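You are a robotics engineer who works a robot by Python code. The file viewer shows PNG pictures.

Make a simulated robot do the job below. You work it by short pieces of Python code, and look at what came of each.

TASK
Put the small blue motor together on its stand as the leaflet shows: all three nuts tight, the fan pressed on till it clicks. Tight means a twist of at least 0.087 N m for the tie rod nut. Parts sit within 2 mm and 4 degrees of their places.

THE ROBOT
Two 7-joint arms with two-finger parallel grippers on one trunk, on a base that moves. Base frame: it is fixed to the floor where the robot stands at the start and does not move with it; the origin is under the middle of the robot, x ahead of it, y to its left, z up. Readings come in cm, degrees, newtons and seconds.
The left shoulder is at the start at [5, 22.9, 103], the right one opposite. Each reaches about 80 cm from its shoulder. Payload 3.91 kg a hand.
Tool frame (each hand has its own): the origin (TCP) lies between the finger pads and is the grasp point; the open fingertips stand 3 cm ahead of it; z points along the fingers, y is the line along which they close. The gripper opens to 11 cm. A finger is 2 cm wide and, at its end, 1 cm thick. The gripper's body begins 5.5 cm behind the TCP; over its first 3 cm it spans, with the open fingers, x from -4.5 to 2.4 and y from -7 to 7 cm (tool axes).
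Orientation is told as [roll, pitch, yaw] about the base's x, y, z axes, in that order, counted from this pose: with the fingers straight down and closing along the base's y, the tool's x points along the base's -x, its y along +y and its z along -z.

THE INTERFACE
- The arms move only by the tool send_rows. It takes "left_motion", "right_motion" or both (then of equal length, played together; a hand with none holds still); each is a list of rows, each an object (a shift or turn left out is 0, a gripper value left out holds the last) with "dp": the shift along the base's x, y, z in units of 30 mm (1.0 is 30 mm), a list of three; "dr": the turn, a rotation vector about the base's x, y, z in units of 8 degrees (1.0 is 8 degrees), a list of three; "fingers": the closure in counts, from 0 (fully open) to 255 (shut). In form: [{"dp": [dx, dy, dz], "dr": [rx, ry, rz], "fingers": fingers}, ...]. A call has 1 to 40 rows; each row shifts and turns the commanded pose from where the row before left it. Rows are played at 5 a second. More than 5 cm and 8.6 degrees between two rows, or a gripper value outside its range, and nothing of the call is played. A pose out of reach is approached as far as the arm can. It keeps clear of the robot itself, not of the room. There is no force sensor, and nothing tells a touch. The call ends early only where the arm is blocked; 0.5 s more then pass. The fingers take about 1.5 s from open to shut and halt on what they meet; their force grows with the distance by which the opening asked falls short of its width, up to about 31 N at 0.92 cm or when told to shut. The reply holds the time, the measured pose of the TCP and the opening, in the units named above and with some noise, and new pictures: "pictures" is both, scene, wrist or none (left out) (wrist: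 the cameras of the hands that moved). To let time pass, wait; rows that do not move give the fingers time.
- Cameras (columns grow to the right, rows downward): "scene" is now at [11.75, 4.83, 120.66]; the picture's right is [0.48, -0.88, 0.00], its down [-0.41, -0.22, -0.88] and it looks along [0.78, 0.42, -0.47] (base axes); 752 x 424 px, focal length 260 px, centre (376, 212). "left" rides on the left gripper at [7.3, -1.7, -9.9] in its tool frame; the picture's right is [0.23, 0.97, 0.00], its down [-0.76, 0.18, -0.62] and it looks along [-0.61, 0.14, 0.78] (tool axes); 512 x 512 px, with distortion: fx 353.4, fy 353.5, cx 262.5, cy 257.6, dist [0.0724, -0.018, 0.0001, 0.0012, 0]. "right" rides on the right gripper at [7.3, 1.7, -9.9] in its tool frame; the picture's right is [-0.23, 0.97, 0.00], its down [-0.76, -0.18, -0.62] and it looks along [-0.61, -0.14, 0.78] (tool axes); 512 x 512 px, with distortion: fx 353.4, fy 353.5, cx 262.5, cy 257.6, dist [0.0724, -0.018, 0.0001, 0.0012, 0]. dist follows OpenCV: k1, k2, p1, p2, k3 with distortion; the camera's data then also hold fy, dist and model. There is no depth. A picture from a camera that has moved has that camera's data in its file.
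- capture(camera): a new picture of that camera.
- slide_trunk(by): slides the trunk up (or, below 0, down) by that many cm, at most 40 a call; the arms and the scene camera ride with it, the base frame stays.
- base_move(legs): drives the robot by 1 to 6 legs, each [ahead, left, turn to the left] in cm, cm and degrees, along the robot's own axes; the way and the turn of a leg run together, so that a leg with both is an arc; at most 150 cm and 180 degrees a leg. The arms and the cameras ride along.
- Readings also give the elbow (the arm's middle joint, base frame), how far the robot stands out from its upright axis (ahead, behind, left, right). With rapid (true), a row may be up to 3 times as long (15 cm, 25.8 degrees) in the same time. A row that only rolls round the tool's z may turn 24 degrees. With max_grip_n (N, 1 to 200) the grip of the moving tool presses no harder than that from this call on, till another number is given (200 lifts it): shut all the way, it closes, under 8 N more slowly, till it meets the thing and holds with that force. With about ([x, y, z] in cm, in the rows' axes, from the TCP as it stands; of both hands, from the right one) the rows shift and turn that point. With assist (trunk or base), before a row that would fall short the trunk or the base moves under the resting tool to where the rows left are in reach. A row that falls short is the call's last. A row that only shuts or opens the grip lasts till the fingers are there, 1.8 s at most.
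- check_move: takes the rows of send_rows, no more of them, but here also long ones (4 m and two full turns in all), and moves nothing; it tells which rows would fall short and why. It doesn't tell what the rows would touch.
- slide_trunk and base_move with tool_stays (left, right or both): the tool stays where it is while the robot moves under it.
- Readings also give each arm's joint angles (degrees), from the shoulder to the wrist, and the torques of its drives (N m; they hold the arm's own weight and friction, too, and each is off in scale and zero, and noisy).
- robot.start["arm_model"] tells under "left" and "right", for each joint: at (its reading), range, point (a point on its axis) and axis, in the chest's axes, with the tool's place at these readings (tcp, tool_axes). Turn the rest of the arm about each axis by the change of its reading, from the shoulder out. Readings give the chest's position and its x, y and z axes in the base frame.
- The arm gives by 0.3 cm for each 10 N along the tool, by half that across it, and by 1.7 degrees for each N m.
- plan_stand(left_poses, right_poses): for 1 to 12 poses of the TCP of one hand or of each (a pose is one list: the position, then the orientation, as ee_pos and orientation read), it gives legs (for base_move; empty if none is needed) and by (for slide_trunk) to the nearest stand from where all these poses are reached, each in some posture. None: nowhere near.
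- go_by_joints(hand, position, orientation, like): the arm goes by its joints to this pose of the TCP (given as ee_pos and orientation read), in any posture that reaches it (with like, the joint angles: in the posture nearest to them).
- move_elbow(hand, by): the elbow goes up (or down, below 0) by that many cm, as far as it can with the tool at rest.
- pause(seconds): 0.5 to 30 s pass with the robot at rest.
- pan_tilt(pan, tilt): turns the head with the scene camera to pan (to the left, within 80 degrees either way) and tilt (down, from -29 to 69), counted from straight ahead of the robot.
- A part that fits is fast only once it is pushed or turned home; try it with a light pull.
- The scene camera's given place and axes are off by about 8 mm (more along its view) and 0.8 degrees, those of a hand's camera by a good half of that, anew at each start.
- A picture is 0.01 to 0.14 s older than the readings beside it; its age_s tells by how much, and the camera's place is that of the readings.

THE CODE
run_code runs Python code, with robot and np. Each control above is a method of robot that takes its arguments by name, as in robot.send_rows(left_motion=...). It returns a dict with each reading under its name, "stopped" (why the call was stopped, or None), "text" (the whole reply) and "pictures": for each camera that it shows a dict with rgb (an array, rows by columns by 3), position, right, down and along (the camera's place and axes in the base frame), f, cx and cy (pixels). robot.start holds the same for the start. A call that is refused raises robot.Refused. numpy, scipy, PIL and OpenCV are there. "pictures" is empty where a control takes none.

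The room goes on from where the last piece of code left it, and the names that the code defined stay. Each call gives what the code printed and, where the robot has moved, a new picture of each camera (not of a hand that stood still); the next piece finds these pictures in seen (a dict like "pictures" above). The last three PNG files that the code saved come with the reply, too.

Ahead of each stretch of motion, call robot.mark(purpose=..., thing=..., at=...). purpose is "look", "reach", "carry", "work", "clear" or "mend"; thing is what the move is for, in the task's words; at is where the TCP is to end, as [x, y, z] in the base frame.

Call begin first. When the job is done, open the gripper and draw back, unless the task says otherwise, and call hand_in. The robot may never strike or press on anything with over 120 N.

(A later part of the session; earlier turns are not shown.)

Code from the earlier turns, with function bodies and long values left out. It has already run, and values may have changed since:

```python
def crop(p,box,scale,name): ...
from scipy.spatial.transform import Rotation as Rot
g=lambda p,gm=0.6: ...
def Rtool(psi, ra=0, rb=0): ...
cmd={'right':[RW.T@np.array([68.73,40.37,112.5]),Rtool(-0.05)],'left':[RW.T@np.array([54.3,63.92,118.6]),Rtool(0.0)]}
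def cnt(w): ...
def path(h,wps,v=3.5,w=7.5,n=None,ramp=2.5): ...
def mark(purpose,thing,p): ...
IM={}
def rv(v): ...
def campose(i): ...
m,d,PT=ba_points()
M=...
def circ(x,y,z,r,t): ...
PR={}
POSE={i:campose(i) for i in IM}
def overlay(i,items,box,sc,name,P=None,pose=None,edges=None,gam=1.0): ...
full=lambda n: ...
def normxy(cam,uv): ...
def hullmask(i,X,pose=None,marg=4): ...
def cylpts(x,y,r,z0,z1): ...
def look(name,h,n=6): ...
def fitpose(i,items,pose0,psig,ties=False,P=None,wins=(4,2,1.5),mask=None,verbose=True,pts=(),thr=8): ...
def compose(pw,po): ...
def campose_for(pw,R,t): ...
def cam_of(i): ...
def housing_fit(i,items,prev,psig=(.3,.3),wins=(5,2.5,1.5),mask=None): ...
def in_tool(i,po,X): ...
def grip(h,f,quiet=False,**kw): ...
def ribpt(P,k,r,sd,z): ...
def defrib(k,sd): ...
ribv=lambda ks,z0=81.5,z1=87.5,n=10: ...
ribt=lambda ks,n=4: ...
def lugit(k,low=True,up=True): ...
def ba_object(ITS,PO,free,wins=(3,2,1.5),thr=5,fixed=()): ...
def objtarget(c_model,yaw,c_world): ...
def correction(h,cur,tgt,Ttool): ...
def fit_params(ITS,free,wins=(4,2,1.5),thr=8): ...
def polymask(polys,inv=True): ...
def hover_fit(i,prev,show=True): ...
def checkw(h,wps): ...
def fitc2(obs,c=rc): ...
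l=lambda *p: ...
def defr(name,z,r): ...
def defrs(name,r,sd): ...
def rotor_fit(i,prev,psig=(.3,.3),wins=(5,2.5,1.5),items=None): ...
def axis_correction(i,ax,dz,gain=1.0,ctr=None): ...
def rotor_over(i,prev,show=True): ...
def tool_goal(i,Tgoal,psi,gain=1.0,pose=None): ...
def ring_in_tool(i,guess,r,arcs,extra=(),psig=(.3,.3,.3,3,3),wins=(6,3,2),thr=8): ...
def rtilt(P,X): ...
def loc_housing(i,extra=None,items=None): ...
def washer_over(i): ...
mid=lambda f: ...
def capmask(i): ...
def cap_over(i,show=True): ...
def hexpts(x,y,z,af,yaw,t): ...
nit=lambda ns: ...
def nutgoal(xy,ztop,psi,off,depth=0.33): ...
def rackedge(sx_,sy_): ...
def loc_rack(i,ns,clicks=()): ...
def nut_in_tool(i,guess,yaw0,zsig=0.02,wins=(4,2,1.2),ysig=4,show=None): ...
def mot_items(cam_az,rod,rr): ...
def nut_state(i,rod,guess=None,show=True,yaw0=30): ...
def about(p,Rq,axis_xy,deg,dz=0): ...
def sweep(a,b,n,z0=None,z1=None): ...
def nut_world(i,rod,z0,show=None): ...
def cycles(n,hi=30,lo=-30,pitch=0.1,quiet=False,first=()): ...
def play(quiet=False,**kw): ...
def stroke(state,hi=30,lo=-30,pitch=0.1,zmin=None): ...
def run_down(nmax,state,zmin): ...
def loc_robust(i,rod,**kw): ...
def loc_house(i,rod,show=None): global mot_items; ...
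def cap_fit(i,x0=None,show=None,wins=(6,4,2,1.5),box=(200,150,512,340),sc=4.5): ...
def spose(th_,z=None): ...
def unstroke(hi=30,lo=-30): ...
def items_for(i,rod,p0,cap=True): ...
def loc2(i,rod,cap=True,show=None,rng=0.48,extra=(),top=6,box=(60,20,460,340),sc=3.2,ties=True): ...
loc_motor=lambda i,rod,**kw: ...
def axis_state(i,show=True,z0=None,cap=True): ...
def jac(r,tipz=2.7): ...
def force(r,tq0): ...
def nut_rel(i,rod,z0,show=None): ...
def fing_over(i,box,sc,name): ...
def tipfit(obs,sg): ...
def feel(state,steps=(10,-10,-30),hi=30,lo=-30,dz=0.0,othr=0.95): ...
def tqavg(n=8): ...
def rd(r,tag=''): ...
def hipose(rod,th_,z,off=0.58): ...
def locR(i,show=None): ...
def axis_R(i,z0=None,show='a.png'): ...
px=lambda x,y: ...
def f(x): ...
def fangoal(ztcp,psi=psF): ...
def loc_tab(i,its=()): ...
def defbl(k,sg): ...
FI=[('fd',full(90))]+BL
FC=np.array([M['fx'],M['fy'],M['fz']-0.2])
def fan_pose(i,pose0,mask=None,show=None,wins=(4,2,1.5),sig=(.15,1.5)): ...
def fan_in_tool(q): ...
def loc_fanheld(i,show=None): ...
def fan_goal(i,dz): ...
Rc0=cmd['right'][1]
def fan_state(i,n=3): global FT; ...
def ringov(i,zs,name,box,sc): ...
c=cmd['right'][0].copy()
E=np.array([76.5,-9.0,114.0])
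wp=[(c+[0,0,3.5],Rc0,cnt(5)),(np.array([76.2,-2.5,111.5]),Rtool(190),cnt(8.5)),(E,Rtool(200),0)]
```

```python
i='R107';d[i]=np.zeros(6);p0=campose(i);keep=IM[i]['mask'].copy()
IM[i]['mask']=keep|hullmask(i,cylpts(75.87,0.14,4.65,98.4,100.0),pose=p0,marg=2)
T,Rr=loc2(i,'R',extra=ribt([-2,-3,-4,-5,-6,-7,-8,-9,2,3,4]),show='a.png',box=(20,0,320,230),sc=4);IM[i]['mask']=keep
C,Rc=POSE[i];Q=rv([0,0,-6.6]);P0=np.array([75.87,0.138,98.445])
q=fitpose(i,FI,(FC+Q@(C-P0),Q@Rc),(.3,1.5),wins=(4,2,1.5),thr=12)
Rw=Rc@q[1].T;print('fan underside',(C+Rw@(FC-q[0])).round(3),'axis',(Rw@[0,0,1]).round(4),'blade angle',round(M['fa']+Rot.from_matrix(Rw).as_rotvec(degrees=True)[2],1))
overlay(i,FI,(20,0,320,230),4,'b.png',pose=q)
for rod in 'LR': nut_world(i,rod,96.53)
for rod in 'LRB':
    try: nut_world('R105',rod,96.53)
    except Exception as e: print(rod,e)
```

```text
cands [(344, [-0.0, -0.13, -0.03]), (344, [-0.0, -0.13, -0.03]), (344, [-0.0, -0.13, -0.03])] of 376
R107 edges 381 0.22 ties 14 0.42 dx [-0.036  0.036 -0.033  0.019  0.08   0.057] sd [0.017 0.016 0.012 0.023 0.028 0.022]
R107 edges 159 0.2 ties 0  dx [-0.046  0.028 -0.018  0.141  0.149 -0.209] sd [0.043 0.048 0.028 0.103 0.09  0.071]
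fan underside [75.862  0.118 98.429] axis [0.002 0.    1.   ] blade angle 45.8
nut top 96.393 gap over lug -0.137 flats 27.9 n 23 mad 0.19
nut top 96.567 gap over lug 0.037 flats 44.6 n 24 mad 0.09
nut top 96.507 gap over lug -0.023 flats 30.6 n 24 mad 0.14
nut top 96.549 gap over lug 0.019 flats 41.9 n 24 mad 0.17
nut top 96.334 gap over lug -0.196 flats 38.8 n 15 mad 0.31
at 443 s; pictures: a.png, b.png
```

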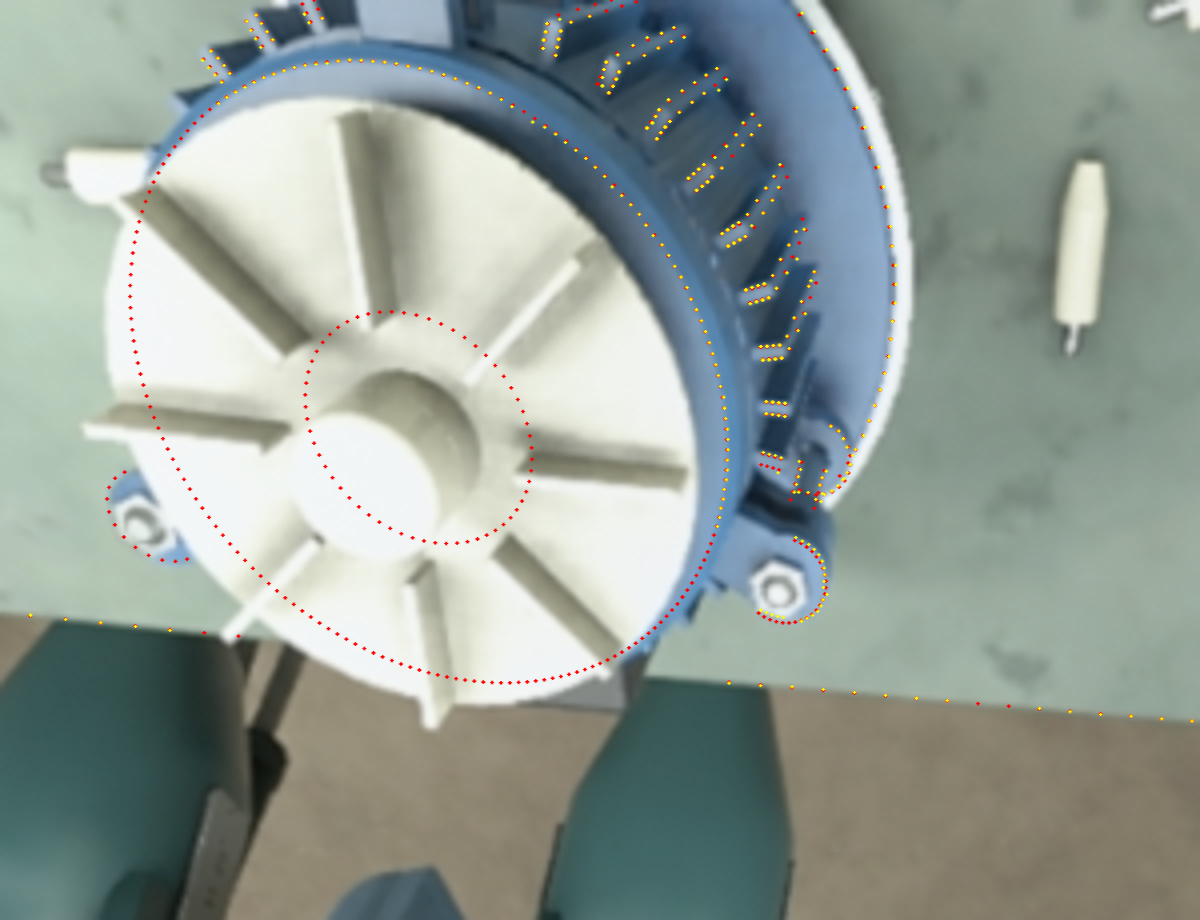

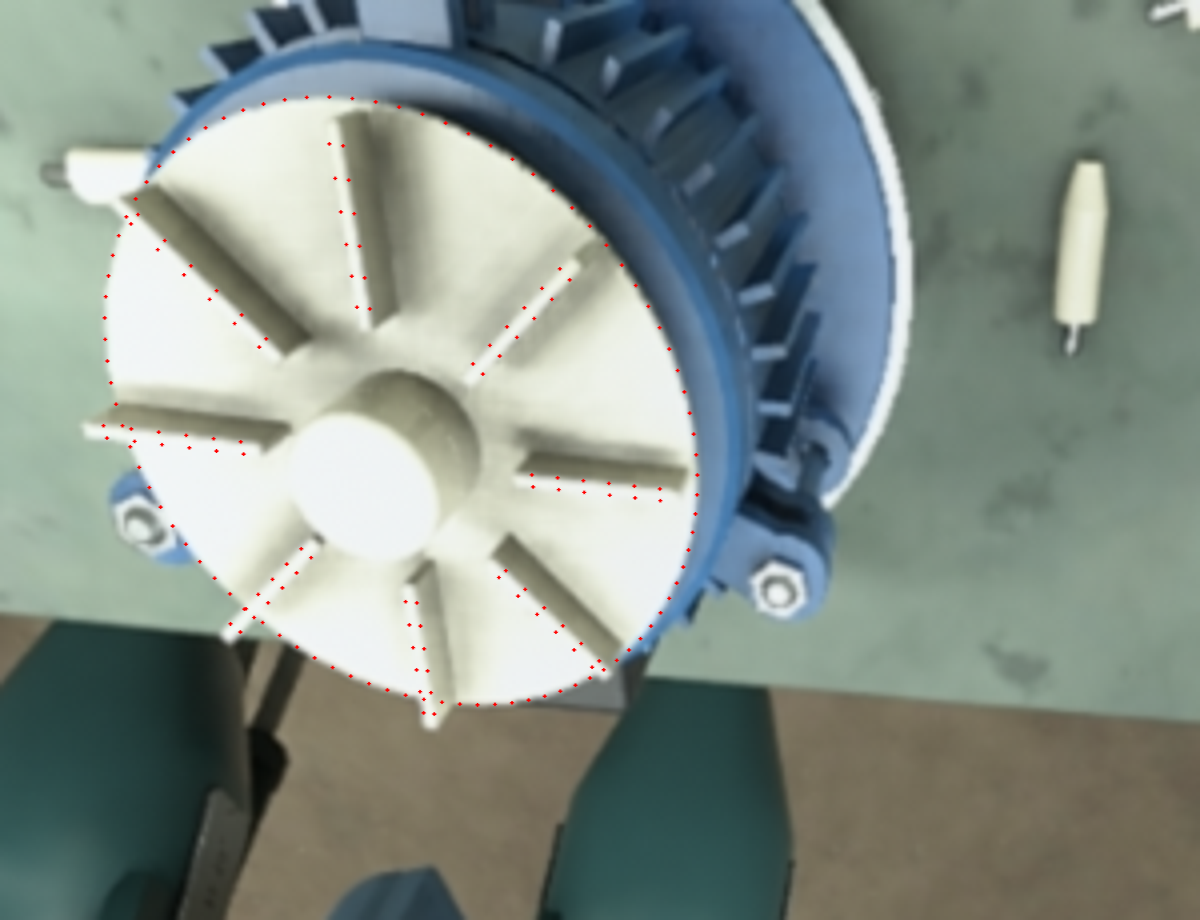

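Request:
hand_in()

```text
Handed in.
```

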